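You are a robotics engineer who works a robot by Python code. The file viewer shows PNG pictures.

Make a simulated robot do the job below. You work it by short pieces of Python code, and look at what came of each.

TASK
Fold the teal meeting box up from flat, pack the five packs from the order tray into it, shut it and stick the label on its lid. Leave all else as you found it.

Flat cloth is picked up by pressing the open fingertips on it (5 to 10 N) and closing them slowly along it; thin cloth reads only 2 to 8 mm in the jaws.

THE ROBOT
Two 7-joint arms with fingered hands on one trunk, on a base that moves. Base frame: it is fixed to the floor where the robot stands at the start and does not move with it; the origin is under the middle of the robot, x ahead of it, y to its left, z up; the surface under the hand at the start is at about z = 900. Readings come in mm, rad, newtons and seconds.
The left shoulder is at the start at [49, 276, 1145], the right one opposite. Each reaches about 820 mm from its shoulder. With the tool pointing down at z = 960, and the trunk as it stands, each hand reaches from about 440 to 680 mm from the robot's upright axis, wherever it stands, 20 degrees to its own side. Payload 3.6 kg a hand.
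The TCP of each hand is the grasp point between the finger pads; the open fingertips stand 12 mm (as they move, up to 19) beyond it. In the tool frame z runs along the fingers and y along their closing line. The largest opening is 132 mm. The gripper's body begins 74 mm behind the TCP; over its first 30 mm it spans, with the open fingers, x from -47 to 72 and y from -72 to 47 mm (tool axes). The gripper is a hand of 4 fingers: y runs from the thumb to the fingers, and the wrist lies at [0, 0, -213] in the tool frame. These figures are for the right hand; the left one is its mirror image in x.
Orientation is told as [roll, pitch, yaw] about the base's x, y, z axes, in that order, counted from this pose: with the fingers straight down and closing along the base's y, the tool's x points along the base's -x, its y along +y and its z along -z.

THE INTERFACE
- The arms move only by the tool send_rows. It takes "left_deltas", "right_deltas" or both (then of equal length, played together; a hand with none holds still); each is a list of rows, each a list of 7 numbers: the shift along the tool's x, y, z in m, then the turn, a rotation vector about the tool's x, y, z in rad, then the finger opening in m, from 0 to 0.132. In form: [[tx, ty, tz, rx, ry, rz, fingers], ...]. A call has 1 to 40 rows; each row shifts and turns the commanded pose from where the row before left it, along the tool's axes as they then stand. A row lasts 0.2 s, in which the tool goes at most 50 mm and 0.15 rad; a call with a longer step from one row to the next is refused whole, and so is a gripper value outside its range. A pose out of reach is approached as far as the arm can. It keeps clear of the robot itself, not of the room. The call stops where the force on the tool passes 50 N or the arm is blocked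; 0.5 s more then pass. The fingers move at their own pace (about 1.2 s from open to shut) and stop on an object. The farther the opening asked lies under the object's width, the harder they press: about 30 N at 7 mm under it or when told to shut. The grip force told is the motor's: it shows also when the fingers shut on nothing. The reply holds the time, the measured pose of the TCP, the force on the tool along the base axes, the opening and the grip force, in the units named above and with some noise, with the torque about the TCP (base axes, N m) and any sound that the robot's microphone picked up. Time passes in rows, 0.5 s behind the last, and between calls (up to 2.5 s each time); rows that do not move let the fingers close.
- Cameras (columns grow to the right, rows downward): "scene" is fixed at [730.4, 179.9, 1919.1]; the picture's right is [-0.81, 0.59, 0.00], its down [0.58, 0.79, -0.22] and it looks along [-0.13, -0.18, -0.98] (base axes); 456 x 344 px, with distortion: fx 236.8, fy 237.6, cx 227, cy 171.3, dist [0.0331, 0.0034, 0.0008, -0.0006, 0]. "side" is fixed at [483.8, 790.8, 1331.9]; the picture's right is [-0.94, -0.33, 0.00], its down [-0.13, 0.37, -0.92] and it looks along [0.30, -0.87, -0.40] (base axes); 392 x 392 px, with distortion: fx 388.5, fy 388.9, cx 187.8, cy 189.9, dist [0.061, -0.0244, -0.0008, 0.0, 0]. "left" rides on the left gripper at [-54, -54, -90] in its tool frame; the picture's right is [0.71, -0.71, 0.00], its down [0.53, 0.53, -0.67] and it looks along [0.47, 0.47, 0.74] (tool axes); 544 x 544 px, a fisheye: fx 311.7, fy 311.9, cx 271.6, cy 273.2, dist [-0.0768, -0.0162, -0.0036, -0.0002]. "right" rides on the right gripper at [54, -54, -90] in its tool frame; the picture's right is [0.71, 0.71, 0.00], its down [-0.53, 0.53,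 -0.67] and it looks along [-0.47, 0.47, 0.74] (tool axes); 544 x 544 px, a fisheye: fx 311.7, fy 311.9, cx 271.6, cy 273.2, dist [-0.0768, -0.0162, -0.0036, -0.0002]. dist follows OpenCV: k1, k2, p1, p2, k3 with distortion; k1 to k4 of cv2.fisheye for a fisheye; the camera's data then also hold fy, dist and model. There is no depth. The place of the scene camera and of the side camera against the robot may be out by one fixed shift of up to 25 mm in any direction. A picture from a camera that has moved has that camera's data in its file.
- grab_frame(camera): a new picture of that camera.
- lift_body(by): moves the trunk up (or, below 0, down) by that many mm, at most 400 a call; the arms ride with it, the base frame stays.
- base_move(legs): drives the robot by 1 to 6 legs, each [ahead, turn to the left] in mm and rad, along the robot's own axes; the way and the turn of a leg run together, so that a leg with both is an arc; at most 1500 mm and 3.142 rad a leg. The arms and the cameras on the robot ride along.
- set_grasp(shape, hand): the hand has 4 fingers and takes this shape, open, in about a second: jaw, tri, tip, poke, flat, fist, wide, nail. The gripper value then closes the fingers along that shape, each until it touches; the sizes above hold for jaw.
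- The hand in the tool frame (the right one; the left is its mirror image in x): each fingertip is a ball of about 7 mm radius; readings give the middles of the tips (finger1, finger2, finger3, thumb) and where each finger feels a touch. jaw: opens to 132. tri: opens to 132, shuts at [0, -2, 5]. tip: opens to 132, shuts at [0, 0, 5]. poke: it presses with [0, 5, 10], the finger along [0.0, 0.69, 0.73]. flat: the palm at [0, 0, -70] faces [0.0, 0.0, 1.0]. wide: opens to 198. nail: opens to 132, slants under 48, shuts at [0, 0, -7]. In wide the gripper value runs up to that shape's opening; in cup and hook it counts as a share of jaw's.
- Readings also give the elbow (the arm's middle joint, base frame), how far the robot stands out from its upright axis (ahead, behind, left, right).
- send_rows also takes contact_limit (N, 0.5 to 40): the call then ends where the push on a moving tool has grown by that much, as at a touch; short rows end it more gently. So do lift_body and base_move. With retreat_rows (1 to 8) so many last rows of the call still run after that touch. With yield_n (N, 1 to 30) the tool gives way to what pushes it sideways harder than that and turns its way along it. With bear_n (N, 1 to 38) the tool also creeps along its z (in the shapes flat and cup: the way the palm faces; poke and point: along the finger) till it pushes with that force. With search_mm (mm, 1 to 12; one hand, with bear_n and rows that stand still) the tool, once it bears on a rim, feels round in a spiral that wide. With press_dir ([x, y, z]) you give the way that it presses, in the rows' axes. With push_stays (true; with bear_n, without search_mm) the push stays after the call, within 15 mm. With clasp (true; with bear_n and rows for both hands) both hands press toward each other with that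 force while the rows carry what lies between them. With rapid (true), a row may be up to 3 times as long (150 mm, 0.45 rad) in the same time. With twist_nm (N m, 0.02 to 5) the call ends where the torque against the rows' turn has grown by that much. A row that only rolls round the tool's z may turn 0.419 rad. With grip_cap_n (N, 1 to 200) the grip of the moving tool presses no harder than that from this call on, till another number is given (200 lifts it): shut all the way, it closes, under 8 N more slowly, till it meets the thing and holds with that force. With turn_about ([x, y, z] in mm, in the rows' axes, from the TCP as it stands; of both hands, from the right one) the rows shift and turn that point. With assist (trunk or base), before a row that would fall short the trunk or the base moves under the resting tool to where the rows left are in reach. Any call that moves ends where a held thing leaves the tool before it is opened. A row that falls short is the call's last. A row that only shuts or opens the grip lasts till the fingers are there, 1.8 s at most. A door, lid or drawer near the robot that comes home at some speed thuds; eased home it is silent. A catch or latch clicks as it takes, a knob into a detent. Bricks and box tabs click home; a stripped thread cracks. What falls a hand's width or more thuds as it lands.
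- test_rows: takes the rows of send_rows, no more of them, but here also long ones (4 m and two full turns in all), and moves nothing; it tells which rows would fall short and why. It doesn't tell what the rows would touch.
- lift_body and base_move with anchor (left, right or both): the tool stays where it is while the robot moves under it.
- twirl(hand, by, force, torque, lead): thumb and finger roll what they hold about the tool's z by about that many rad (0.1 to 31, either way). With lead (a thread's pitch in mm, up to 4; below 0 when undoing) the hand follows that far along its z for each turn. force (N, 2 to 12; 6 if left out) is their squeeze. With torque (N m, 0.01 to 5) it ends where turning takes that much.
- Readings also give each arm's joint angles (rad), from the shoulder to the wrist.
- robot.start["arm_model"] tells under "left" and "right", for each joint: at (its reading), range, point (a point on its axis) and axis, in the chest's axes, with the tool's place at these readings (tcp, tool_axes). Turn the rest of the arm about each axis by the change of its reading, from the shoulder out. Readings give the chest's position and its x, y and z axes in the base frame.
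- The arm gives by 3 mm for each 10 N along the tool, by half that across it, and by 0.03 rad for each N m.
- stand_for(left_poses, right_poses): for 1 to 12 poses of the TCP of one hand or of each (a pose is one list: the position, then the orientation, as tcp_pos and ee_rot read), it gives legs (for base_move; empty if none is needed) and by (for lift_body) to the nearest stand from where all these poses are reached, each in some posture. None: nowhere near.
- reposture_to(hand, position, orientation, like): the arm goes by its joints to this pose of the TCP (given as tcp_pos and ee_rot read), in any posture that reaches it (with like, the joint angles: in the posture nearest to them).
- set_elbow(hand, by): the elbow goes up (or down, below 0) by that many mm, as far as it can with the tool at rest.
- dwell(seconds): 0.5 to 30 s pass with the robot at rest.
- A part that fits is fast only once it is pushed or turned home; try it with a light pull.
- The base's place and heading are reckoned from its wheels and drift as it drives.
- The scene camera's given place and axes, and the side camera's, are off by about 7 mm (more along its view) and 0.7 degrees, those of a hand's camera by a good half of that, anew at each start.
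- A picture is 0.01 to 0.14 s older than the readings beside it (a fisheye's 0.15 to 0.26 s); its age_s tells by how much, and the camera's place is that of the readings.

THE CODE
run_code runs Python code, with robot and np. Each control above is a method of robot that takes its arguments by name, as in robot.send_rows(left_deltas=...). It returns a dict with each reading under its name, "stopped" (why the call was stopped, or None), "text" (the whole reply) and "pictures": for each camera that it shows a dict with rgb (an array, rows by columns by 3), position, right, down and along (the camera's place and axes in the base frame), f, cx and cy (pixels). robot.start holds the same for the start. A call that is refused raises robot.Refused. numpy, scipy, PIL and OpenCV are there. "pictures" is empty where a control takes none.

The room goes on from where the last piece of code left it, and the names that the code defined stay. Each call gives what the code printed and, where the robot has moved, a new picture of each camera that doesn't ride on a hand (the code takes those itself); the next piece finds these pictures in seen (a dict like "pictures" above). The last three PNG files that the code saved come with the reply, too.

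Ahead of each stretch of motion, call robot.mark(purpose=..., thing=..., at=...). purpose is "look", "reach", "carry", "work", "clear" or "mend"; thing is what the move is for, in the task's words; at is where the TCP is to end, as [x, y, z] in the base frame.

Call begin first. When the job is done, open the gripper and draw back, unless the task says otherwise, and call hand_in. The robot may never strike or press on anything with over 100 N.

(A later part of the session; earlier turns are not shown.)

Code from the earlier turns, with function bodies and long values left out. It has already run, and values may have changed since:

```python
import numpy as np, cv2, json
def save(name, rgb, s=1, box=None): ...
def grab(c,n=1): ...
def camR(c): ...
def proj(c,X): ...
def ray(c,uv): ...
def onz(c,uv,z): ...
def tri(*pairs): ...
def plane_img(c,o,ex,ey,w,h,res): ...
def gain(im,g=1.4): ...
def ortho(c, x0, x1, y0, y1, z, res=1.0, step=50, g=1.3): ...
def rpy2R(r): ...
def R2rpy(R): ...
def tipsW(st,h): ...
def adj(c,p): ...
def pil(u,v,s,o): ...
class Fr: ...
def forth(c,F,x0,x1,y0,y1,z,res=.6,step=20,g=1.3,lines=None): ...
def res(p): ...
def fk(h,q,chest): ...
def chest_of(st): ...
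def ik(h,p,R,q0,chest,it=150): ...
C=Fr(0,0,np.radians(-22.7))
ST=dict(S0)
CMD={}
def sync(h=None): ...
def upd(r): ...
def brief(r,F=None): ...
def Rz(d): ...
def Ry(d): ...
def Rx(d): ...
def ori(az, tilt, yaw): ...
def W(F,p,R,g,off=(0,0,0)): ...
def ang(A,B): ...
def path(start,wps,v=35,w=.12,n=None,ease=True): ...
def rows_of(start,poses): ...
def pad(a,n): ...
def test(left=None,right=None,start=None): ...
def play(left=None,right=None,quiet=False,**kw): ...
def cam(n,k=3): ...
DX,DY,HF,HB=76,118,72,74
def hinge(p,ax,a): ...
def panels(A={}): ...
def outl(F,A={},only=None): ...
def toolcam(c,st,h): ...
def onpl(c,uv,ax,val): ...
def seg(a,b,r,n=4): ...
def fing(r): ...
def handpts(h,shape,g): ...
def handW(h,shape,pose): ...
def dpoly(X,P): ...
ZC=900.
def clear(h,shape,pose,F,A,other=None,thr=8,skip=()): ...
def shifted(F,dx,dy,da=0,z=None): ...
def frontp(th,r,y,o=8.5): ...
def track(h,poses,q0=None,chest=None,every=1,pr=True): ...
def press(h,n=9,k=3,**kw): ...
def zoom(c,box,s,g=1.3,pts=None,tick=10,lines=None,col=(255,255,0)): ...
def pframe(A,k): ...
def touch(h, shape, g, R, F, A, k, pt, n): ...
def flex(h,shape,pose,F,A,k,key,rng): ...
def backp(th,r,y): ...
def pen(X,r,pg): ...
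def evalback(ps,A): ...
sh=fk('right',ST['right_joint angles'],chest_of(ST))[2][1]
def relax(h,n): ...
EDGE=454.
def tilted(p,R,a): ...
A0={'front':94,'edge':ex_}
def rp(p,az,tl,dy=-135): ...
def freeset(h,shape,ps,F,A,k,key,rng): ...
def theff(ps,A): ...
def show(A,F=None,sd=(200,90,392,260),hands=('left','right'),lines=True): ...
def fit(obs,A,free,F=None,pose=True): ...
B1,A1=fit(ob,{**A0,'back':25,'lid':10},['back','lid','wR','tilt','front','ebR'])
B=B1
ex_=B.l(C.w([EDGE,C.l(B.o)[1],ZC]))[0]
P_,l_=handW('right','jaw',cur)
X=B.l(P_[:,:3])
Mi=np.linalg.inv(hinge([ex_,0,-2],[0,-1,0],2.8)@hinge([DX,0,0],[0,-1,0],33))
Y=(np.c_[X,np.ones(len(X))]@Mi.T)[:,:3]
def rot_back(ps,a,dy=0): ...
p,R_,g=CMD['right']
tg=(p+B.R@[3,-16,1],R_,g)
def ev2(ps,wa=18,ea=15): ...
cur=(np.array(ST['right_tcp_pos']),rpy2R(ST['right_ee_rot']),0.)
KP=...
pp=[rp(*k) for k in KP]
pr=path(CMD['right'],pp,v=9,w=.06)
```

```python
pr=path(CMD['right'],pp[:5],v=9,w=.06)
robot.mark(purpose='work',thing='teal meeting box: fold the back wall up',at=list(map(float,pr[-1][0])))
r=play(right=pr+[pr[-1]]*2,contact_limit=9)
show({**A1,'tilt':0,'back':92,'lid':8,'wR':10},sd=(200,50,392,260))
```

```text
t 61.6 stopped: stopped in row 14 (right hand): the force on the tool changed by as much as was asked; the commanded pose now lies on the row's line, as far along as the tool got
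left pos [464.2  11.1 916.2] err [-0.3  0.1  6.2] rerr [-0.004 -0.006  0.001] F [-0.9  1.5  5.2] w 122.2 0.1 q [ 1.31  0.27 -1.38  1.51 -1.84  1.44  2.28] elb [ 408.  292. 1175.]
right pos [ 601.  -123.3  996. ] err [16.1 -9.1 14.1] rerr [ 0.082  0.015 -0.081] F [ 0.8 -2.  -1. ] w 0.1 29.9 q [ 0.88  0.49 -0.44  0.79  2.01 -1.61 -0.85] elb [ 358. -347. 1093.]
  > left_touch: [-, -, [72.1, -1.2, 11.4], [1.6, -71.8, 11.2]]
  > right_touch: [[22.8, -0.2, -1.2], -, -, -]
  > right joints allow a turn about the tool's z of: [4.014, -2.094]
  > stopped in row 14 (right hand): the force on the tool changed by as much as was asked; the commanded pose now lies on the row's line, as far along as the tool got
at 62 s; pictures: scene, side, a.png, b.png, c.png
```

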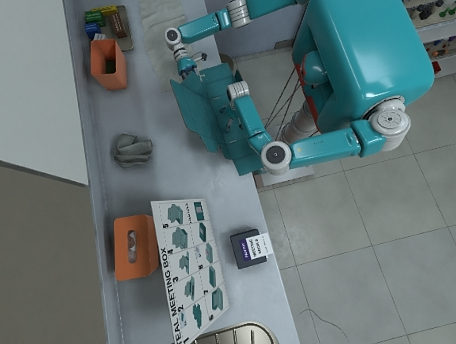

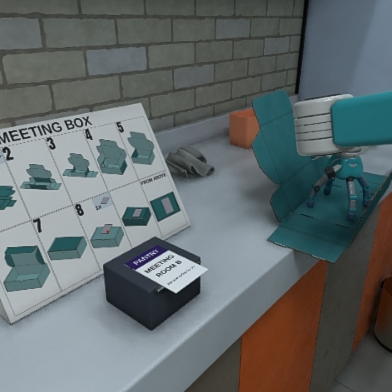

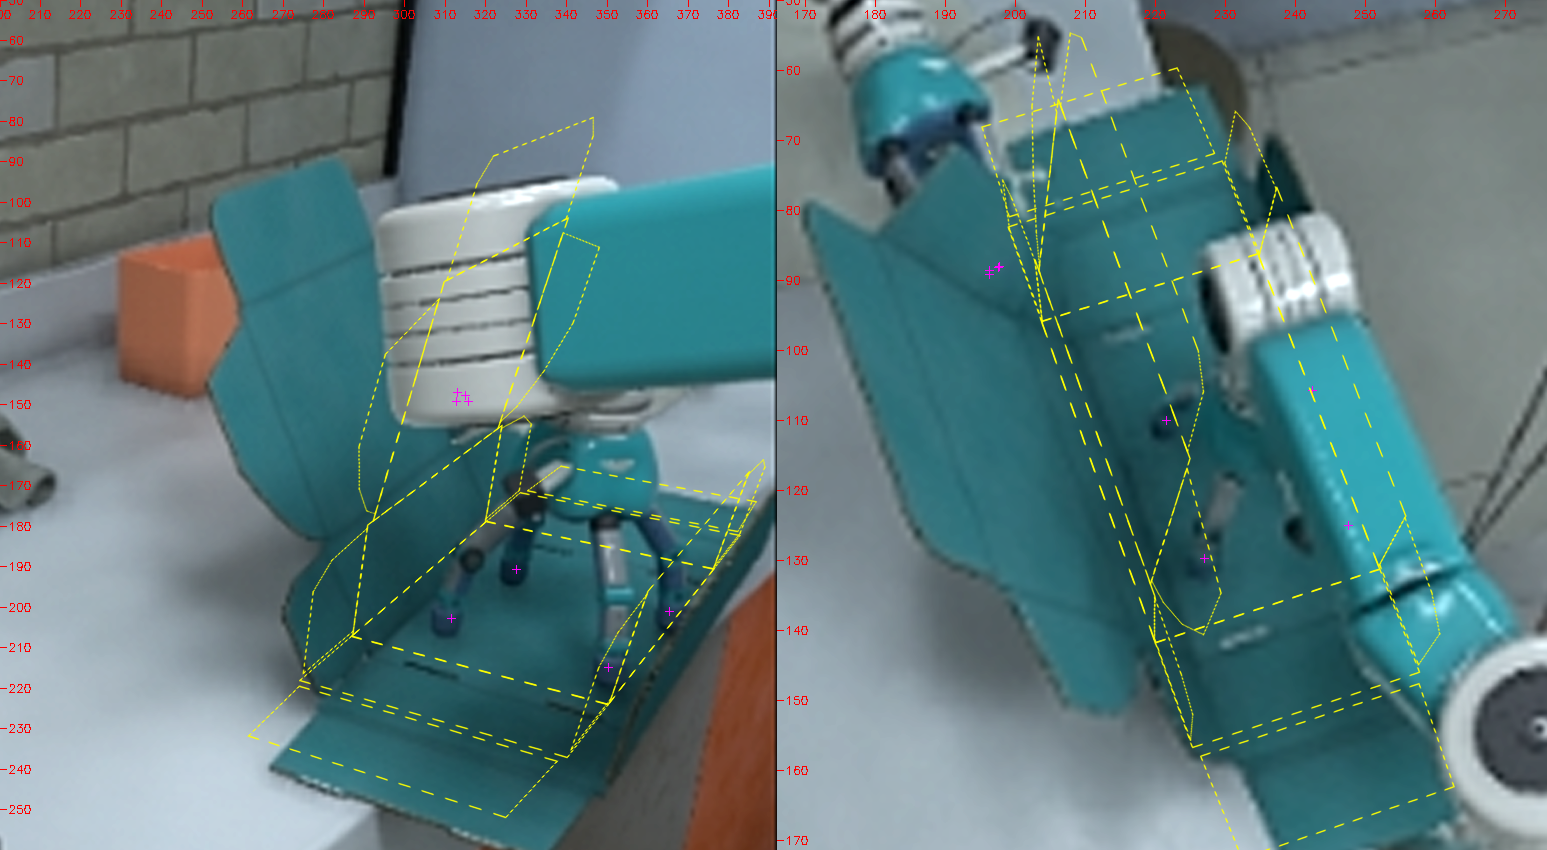

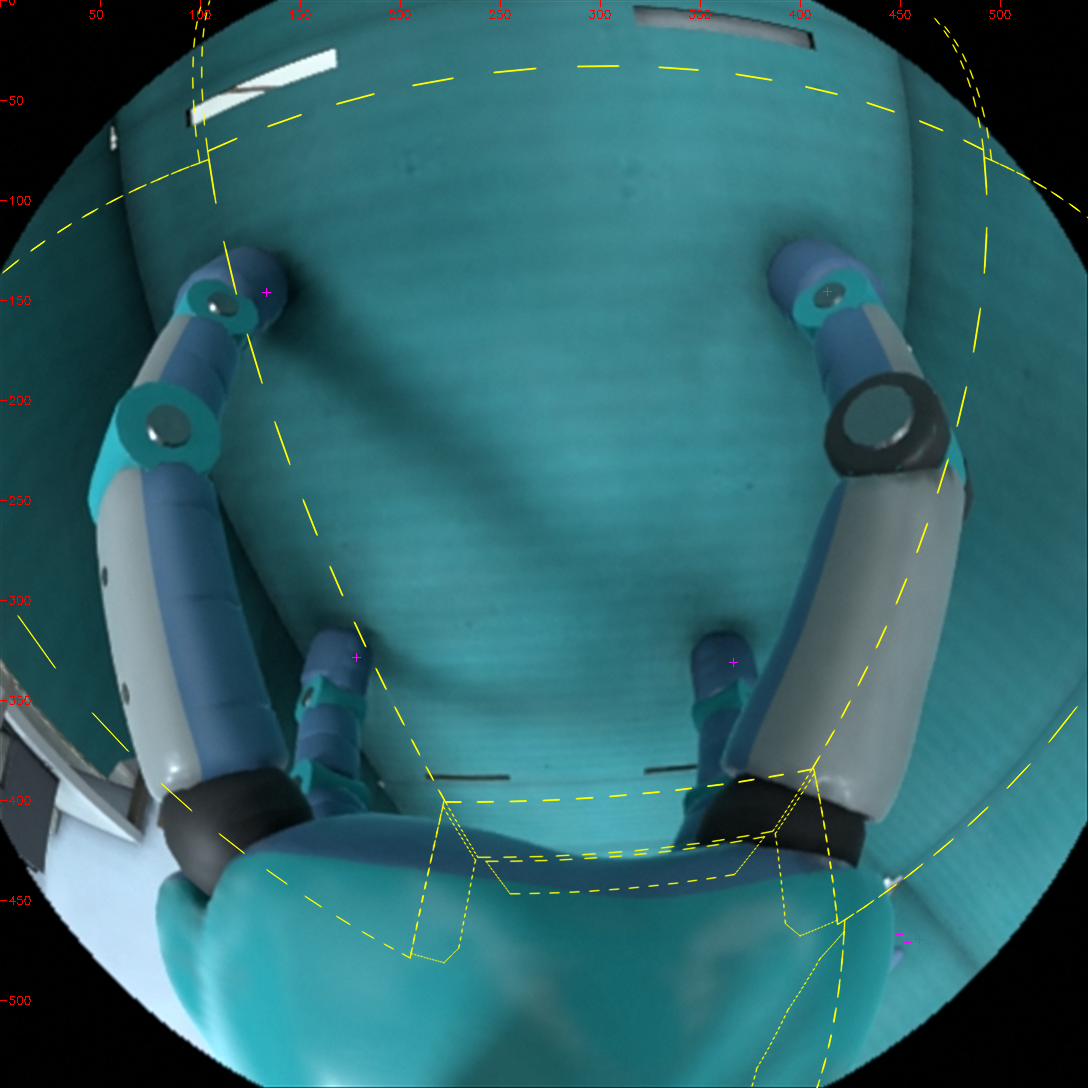

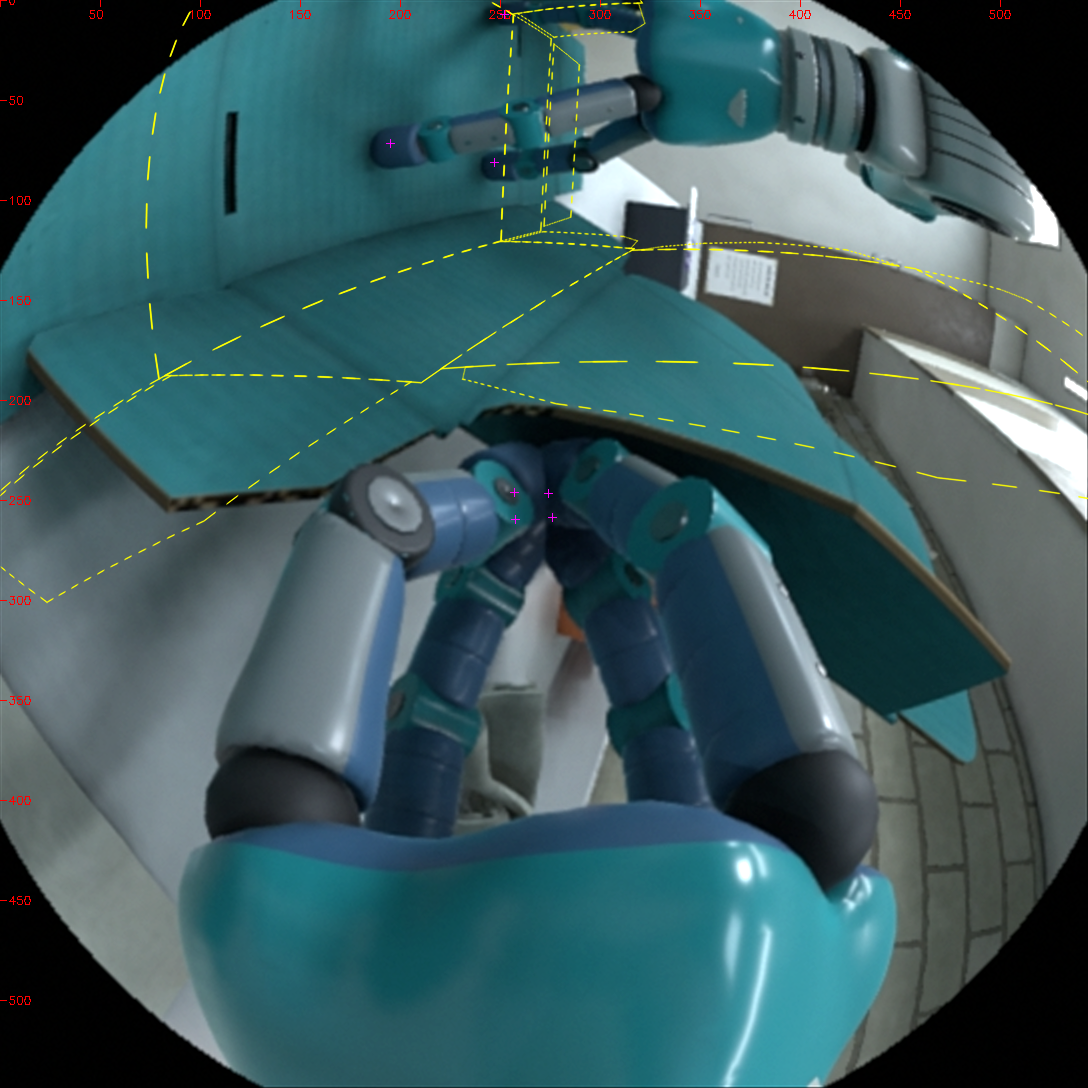

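```python
sync('left'); CMD['right']=CMD['right'][:2]+(0.,)
robot.mark(purpose='mend',thing='teal meeting box: hold the floor down',at=list(map(float,CMD['left'][0])))
press('left',20,k=4)
show(A1,sd=(230,70,392,270),lines=False)
```

```text
t 62.8 stopped: None
left pos [464.3  11.  914.1] err [ 0.1 -0.1 -2.1] rerr [ 0.001 -0.004  0.004] F [-1.7  3.3 18.6] w 122.1 0.1 q [ 1.31  0.27 -1.38  1.5  -1.84  1.44  2.27] elb [ 408.  291. 1172.]
right pos [ 600.5 -123.4  995.5] err [-0.5 -0.1 -0.5] rerr [-0.002  0.     0.002] F [ 1.9 -2.5 -2.9] w 0.1 30.0 q [ 0.88  0.49 -0.44  0.78  2.01 -1.61 -0.85] elb [ 358. -347. 1093.]
  > left_mean force: [-0.76, 2.48, 15.54]
  > left_still pressing with: 20
  > left_touch: [[-71.9, -0.7, 11.6], [0.0, 71.5, 11.1], [72.1, -0.5, 11.7], [0.1, -73.4, 11.2]]
  > right_mean force: [0.31, -2.93, -1.93]
  > left joints allow a turn about the tool's z of: [5.236, -1.222]
at 63 s; pictures: scene, side, a.png, b.png, c.png
```

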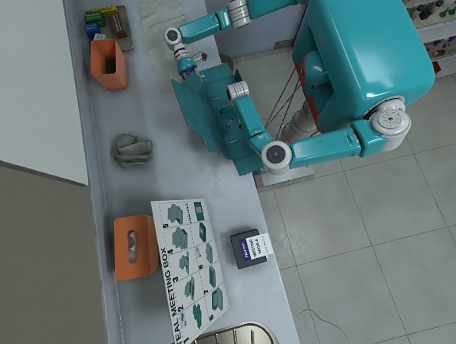

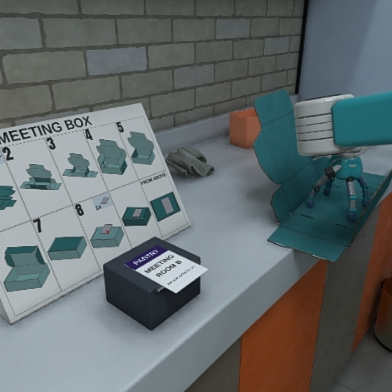

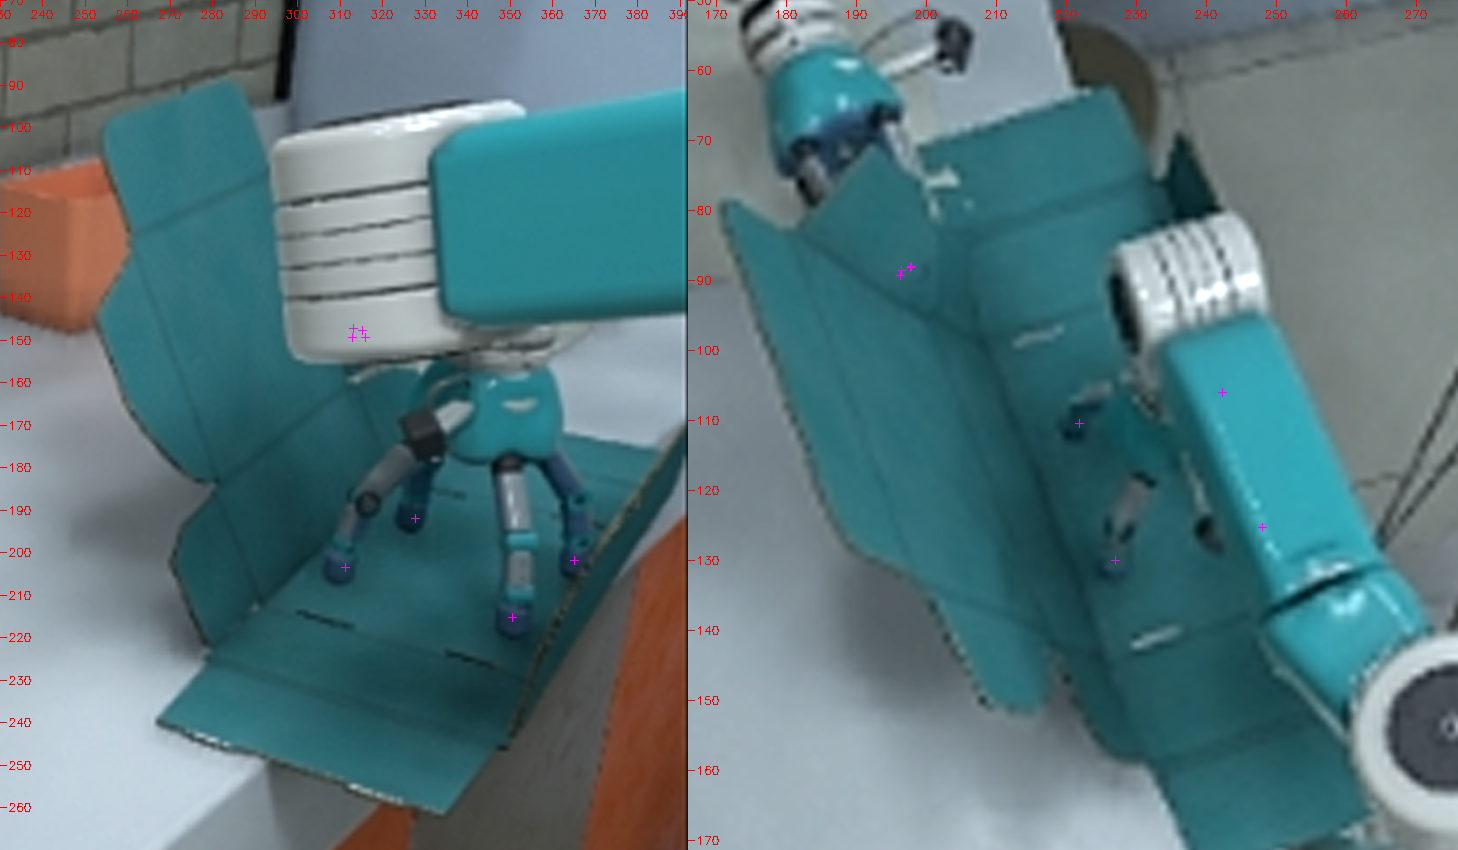

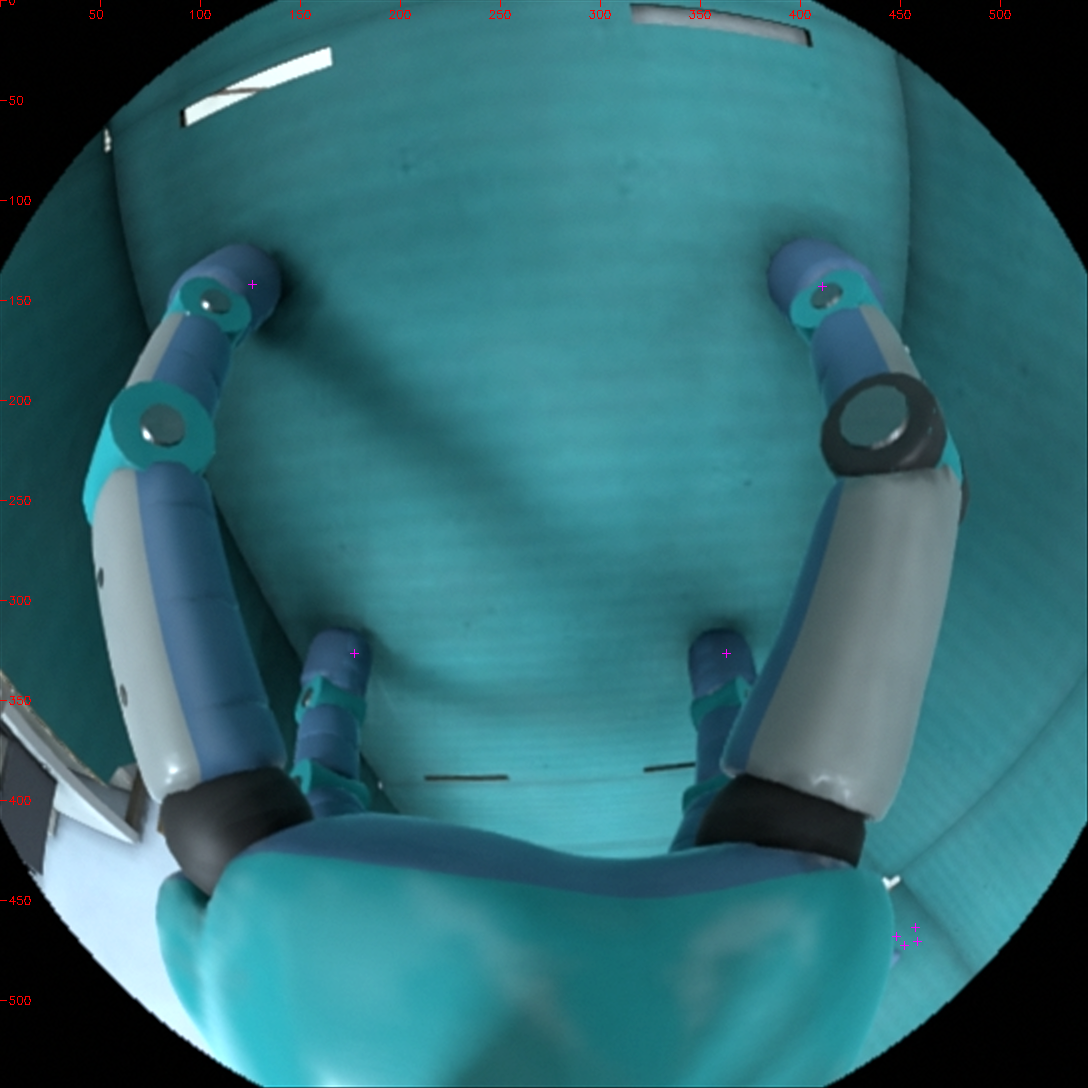

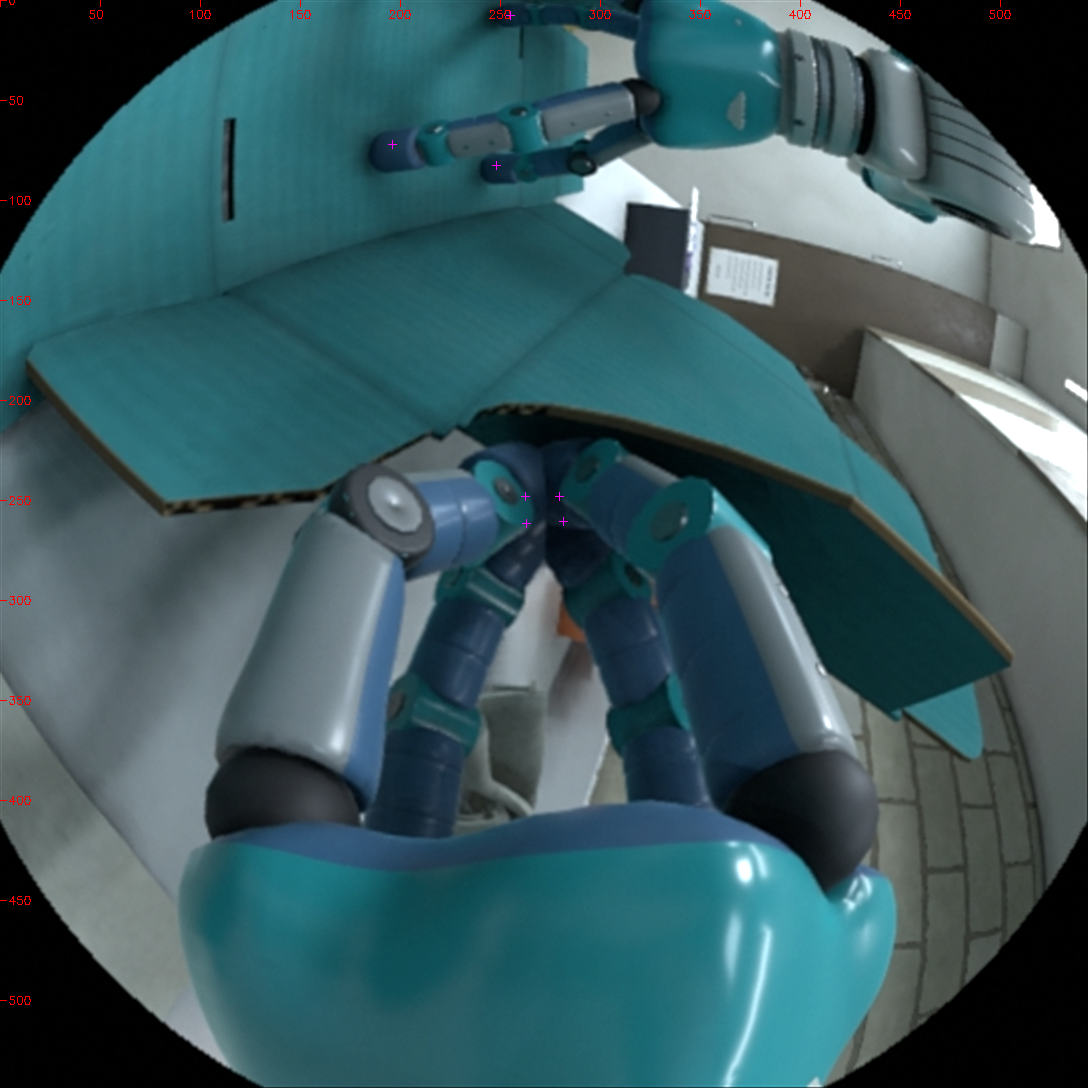

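```python
ob=[('d',157,723,'inL',2),('d',445,814,'inL',3),('d',97,321,'wL',4),('d',210,650,'ebL',1),('d',217,485,'lid',3),('d',129,241,'lid',2),
('s',1110,89,'inR',3),('s',875,143,'wR',4),('s',1180,131,'efR',2),('s',1110,657,'floor',2),
('r',218,293,'floor',1),('r',440,435,'back',1),('r',458,428,'lid',0),('l',107,135,'floor',3),('r',162,510,'ebR',2),('r',27,362,'ebR',1),('r',1012,660,'wR',4),('r',853,500,'wR',3),('r',897,716,'lid',1),('l',380,785,'floor',0),('l',897,880,'lid',0),('l',889,886,'back',1)]
B1,A1=fit(ob,{**A0,'back':62,'lid':0,'wR':35},['back','lid','wR','front','ebR'])
B=B1
print(B1.l(tipsW(ST,'right')),B1.l(tipsW(ST,'left')), B.l(C.w([[EDGE,-200,ZC],[EDGE,0,ZC],[EDGE,200,ZC]])))
cur=(np.array(ST['right_tcp_pos']),rpy2R(ST['right_ee_rot']),0.)
z=B.R.T@cur[1][:,2]; print(B.l(cur[0]+5*cur[1][:,2]),np.degrees(np.arctan2(z[1],z[0])),np.degrees(np.arccos(-z[2])),ev2(cur,wa=A1['wR']))
KP=[((118,-112,90),98,72,-135),((102,-100,84),104,70,-135),((88,-94,70),106,66,-135),((80,-92,60),106,63,-135)]
pp=[rp(*k) for k in KP]
pr=path(CMD['right'],pp,v=9,w=.06)
for ps in pr: print(B.l(ps[0]).round(),'sw %.0f'%np.linalg.norm(ps[0]-213*ps[1][:,2]-sh),ev2(ps,wa=30))
```

```text
shift [-21.2  20.5   1.2] {'back': 61.2, 'lid': 1.8, 'wR': 57.3, 'front': 83.6, 'ebR': 9.4} C [467.4  -3.3 902. ] 6.4
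res [[1.5, -1.1], [1.0, -1.4], [-1.4, -4.5], [1.2, -0.4], [1.8, -0.8], [-0.8, -2.0], [4.2, -2.3], [-1.8, -1.3], [-0.3, -1.4], [1.0, 2.1], [-0.1, -2.1], [1.3, -0.9], [0.6, -2.6], [1.0, -1.2], [0.8, 1.0], [-1.7, -0.9], [1.9, -0.5], [3.4, 0.1], [1.2, 2.1], [1.7, -1.1], [3.7, -3.7], [3.5, -3.5]]
[[ 115.673 -127.806   94.364]
 [ 121.445 -127.3     95.328]
 [ 122.342 -129.237   88.186]
 [ 114.514 -131.827   88.674]] [[-44.324  68.3     6.983]
 [-53.884 -28.388   6.865]
 [ 41.375 -39.363   7.216]
 [ 51.631  57.254   8.042]] [[ -35.039 -194.047   -2.   ]
 [ -12.91     4.725   -2.   ]
 [   9.218  203.497   -2.   ]]
[ 118.565 -129.393   92.009] 96.1715462595809 72.64559400979155 (np.float64(59.0), 'wR', 'tip0', 12, [102.0, -128.0, 18.0], 'tip', [102.0, -128.0, 18.0], 'ear', '........', {})
[ 120. -130.   94.] sw 583 (np.float64(69.0), 'wR', 'f0', 6, [122.0, -155.0, 17.0], 'tip', [104.0, -124.0, -1.0], 'ear', '........', {})
[ 120. -122.   93.] sw 584 (np.float64(71.0), 'wR', 'f0', 6, [122.0, -147.0, 12.0], 'tip', [103.0, -116.0, -5.0], 'ear', '........', {})
[ 118. -114.   91.] sw 585 (np.float64(73.0), 'lid', 'tip0', 12, [100.0, -109.0, -7.0], 'tip', [100.0, -109.0, -7.0], 'ear', '........', {})
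[ 112. -109.   89.] sw 586 (np.float64(77.0), 'wR', 'f0', 6, [118.0, -135.0, 5.0], 'tip', [96.0, -104.0, -8.0], 'ear', '........', {})
[ 105. -105.   87.] sw 586 (np.float64(80.0), 'lid', 'tip0', 12, [92.0, -100.0, -7.0], 'tip', [92.0, -100.0, -7.0], 'ear', '........', {})
[  99. -102.   82.] sw 582 (np.float64(84.0), 'wR', 'f0', 6, [111.0, -127.0, 2.0], 'tip', [86.0, -97.0, -7.0], 'ear', 'f.......', {})
[  93. -100.   77.] sw 578 (np.float64(88.0), 'lid', 'tip0', 12, [80.0, -95.0, -8.0], 'tip', [80.0, -95.0, -8.0], 'ear', 'ff......', {})
[ 88. -98.  71.] sw 574 (np.float64(92.0), 'back', 'tip0', 12, [73.0, -93.0, -8.0], 'tip', [73.0, -93.0, -8.0], 'ear', 'ff......', {})
[ 83. -97.  65.] sw 568 (np.float64(96.0), 'back', 'tip0', 12, [66.0, -92.0, -7.0], 'tip', [66.0, -92.0, -7.0], 'ear', 'ff......', {})
[ 81. -96.  62.] sw 565 (np.float64(98.0), 'back', 'tip3', 12, [55.0, -96.0, -8.0], 'tip', [64.0, -91.0, -8.0], 'ear', 'ff......', {})
at 63 s; pictures: none, as the robot has not moved
```

```python
def arcb(a,r,y): t=np.radians(a); return (DX+r*np.cos(t),y,r*np.sin(t))
pp=[rp(arcb(a,102,-128),az,tl) for a,az,tl in((75,96,74),(87,96,75),(100,95,76))]
pr=path(CMD['right'],pp,v=9,w=.06)
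robot.mark(purpose='work',thing='teal meeting box: fold the back wall up',at=list(map(float,pr[-1][0])))
r=play(right=pr+[pr[-1]]*2)
show({**A1,'back':95},sd=(230,50,392,270))
```

```text
t 65.5 stopped: None
left pos [465.9   9.5 915.2] err [ 1.6 -1.5  1.1] rerr [-0.002  0.001 -0.002] F [-0.7  1.9 18.8] w 121.4 0.0 q [ 1.31  0.27 -1.38  1.5  -1.84  1.44  2.27] elb [ 408.  291. 1172.]
right pos [ 541.2 -129.3 1005.4] err [ 0.8 -0.5  1.7] rerr [-0.009 -0.001 -0.001] F [ 2.3 -2.4 -0.8] w 0.1 30.1 q [ 0.63  0.58 -0.37  1.25  2.05 -1.51 -0.66] elb [ 299. -394. 1049.]
  > left_mean force: [-0.13, 1.54, 18.8]
  > left_still pressing with: 20
  > left_touch: [[-73.3, 0.6, 11.5], -, [70.8, -0.3, 12.4], [-1.2, -71.4, 10.5]]
  > right_mean force: [1.24, -3.6, -1.42]
  > right joints allow a turn about the tool's z of: [4.014, -2.269]
at 65 s; pictures: scene, side, a.png, b.png, c.png
```

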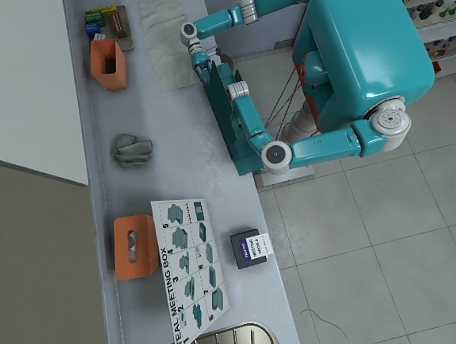

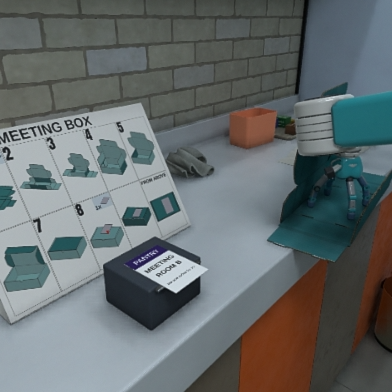

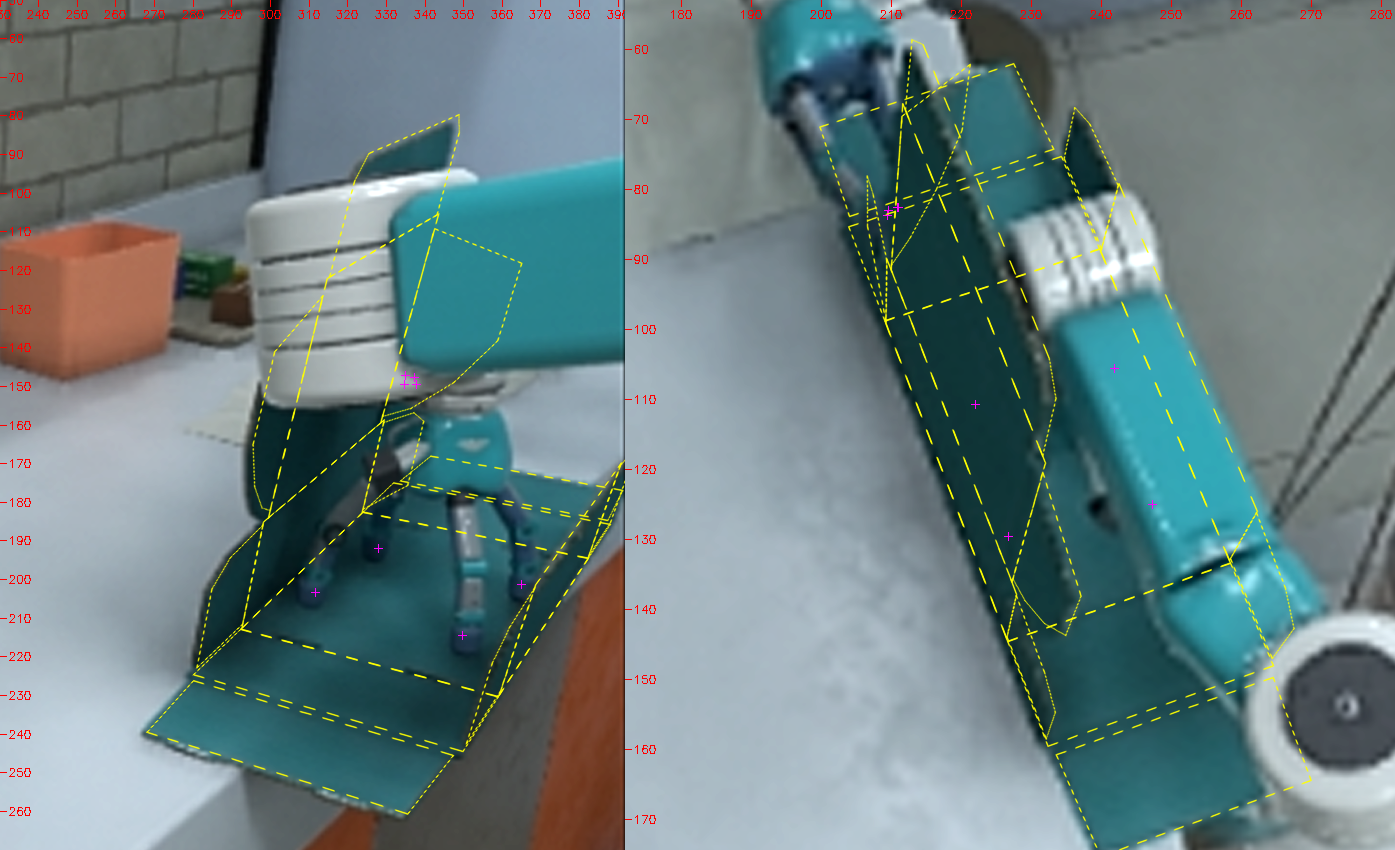

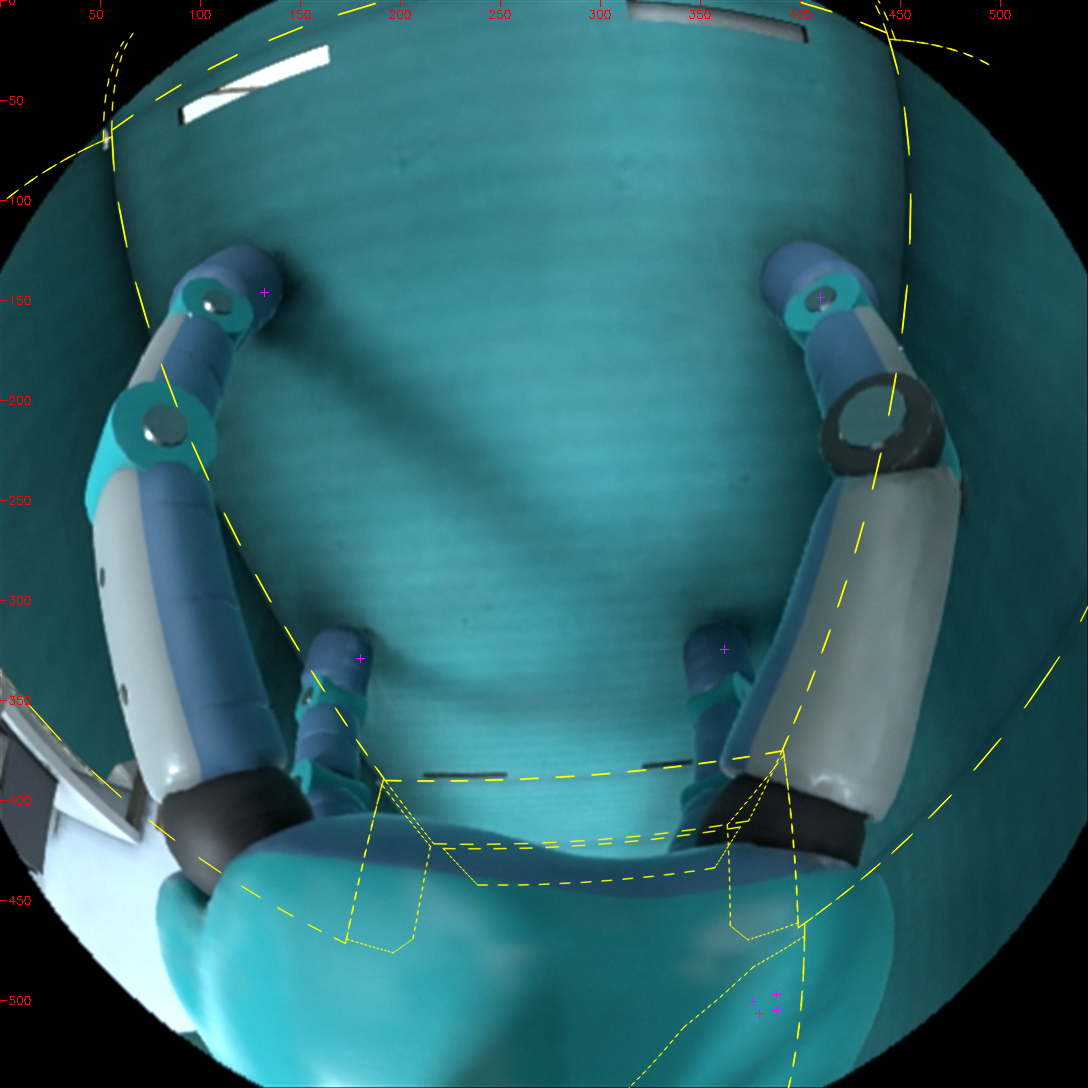

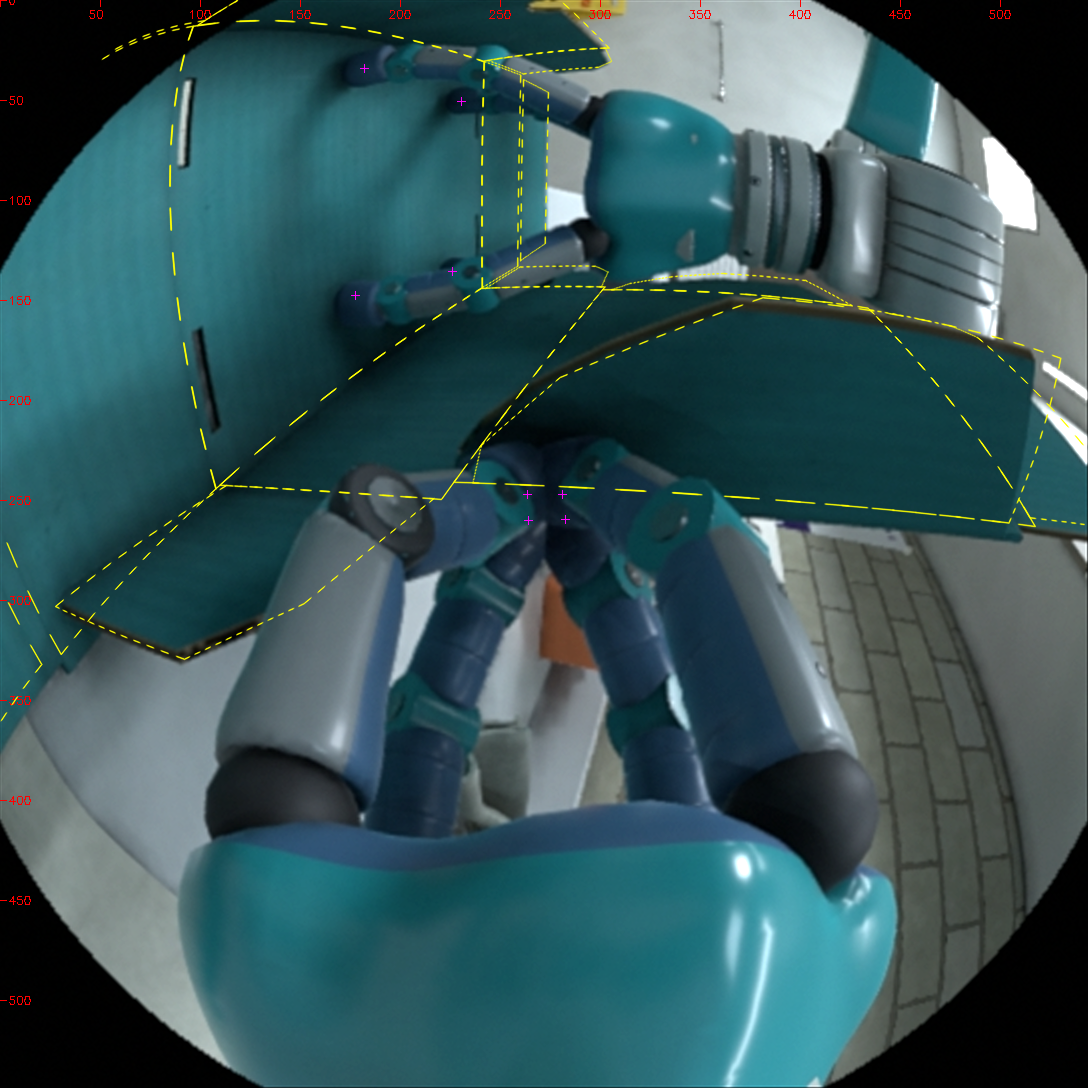

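```python
pp=[rp(arcb(80,102,-130),94,75),rp(arcb(58,104,-136),88,73),rp((165,-185,48),78,70)]
pr=path(CMD['right'],pp,v=16,w=.08)
robot.mark(purpose='clear',thing='teal meeting box: back wall',at=list(map(float,pr[-1][0])))
r=play(right=pr)
show({**A1,'back':52,'wR':28},sd=(230,70,392,270))
```

```text
t 68.2 stopped: None
left pos [465.5   9.5 914.9] err [ 1.2 -1.6  0.8] rerr [ 0.003  0.01  -0.004] F [ 0.4 -1.3 20.5] w 122.9 0.0 q [ 1.31  0.26 -1.38  1.49 -1.83  1.44  2.26] elb [ 408.  293. 1173.]
right pos [ 650.1 -173.   952.4] err [-1.2  0.5  0.7] rerr [-0.005  0.004  0.003] F [ 0.6  0.5 -0.3] w 0.1 29.6 q [ 0.83  0.51 -0.36  0.68  1.93 -1.42 -0.86] elb [ 347. -358. 1087.]
  > left_still pressing with: 20
  > left_touch: [[-72.6, 0.2, 10.5], [0.6, 71.0, 10.5], [70.0, -0.6, 10.6], [-0.4, -72.2, 11.3]]
  > right joints allow a turn about the tool's z of: [4.014, -2.094]
at 68 s; pictures: scene, side, a.png, b.png, c.png
```

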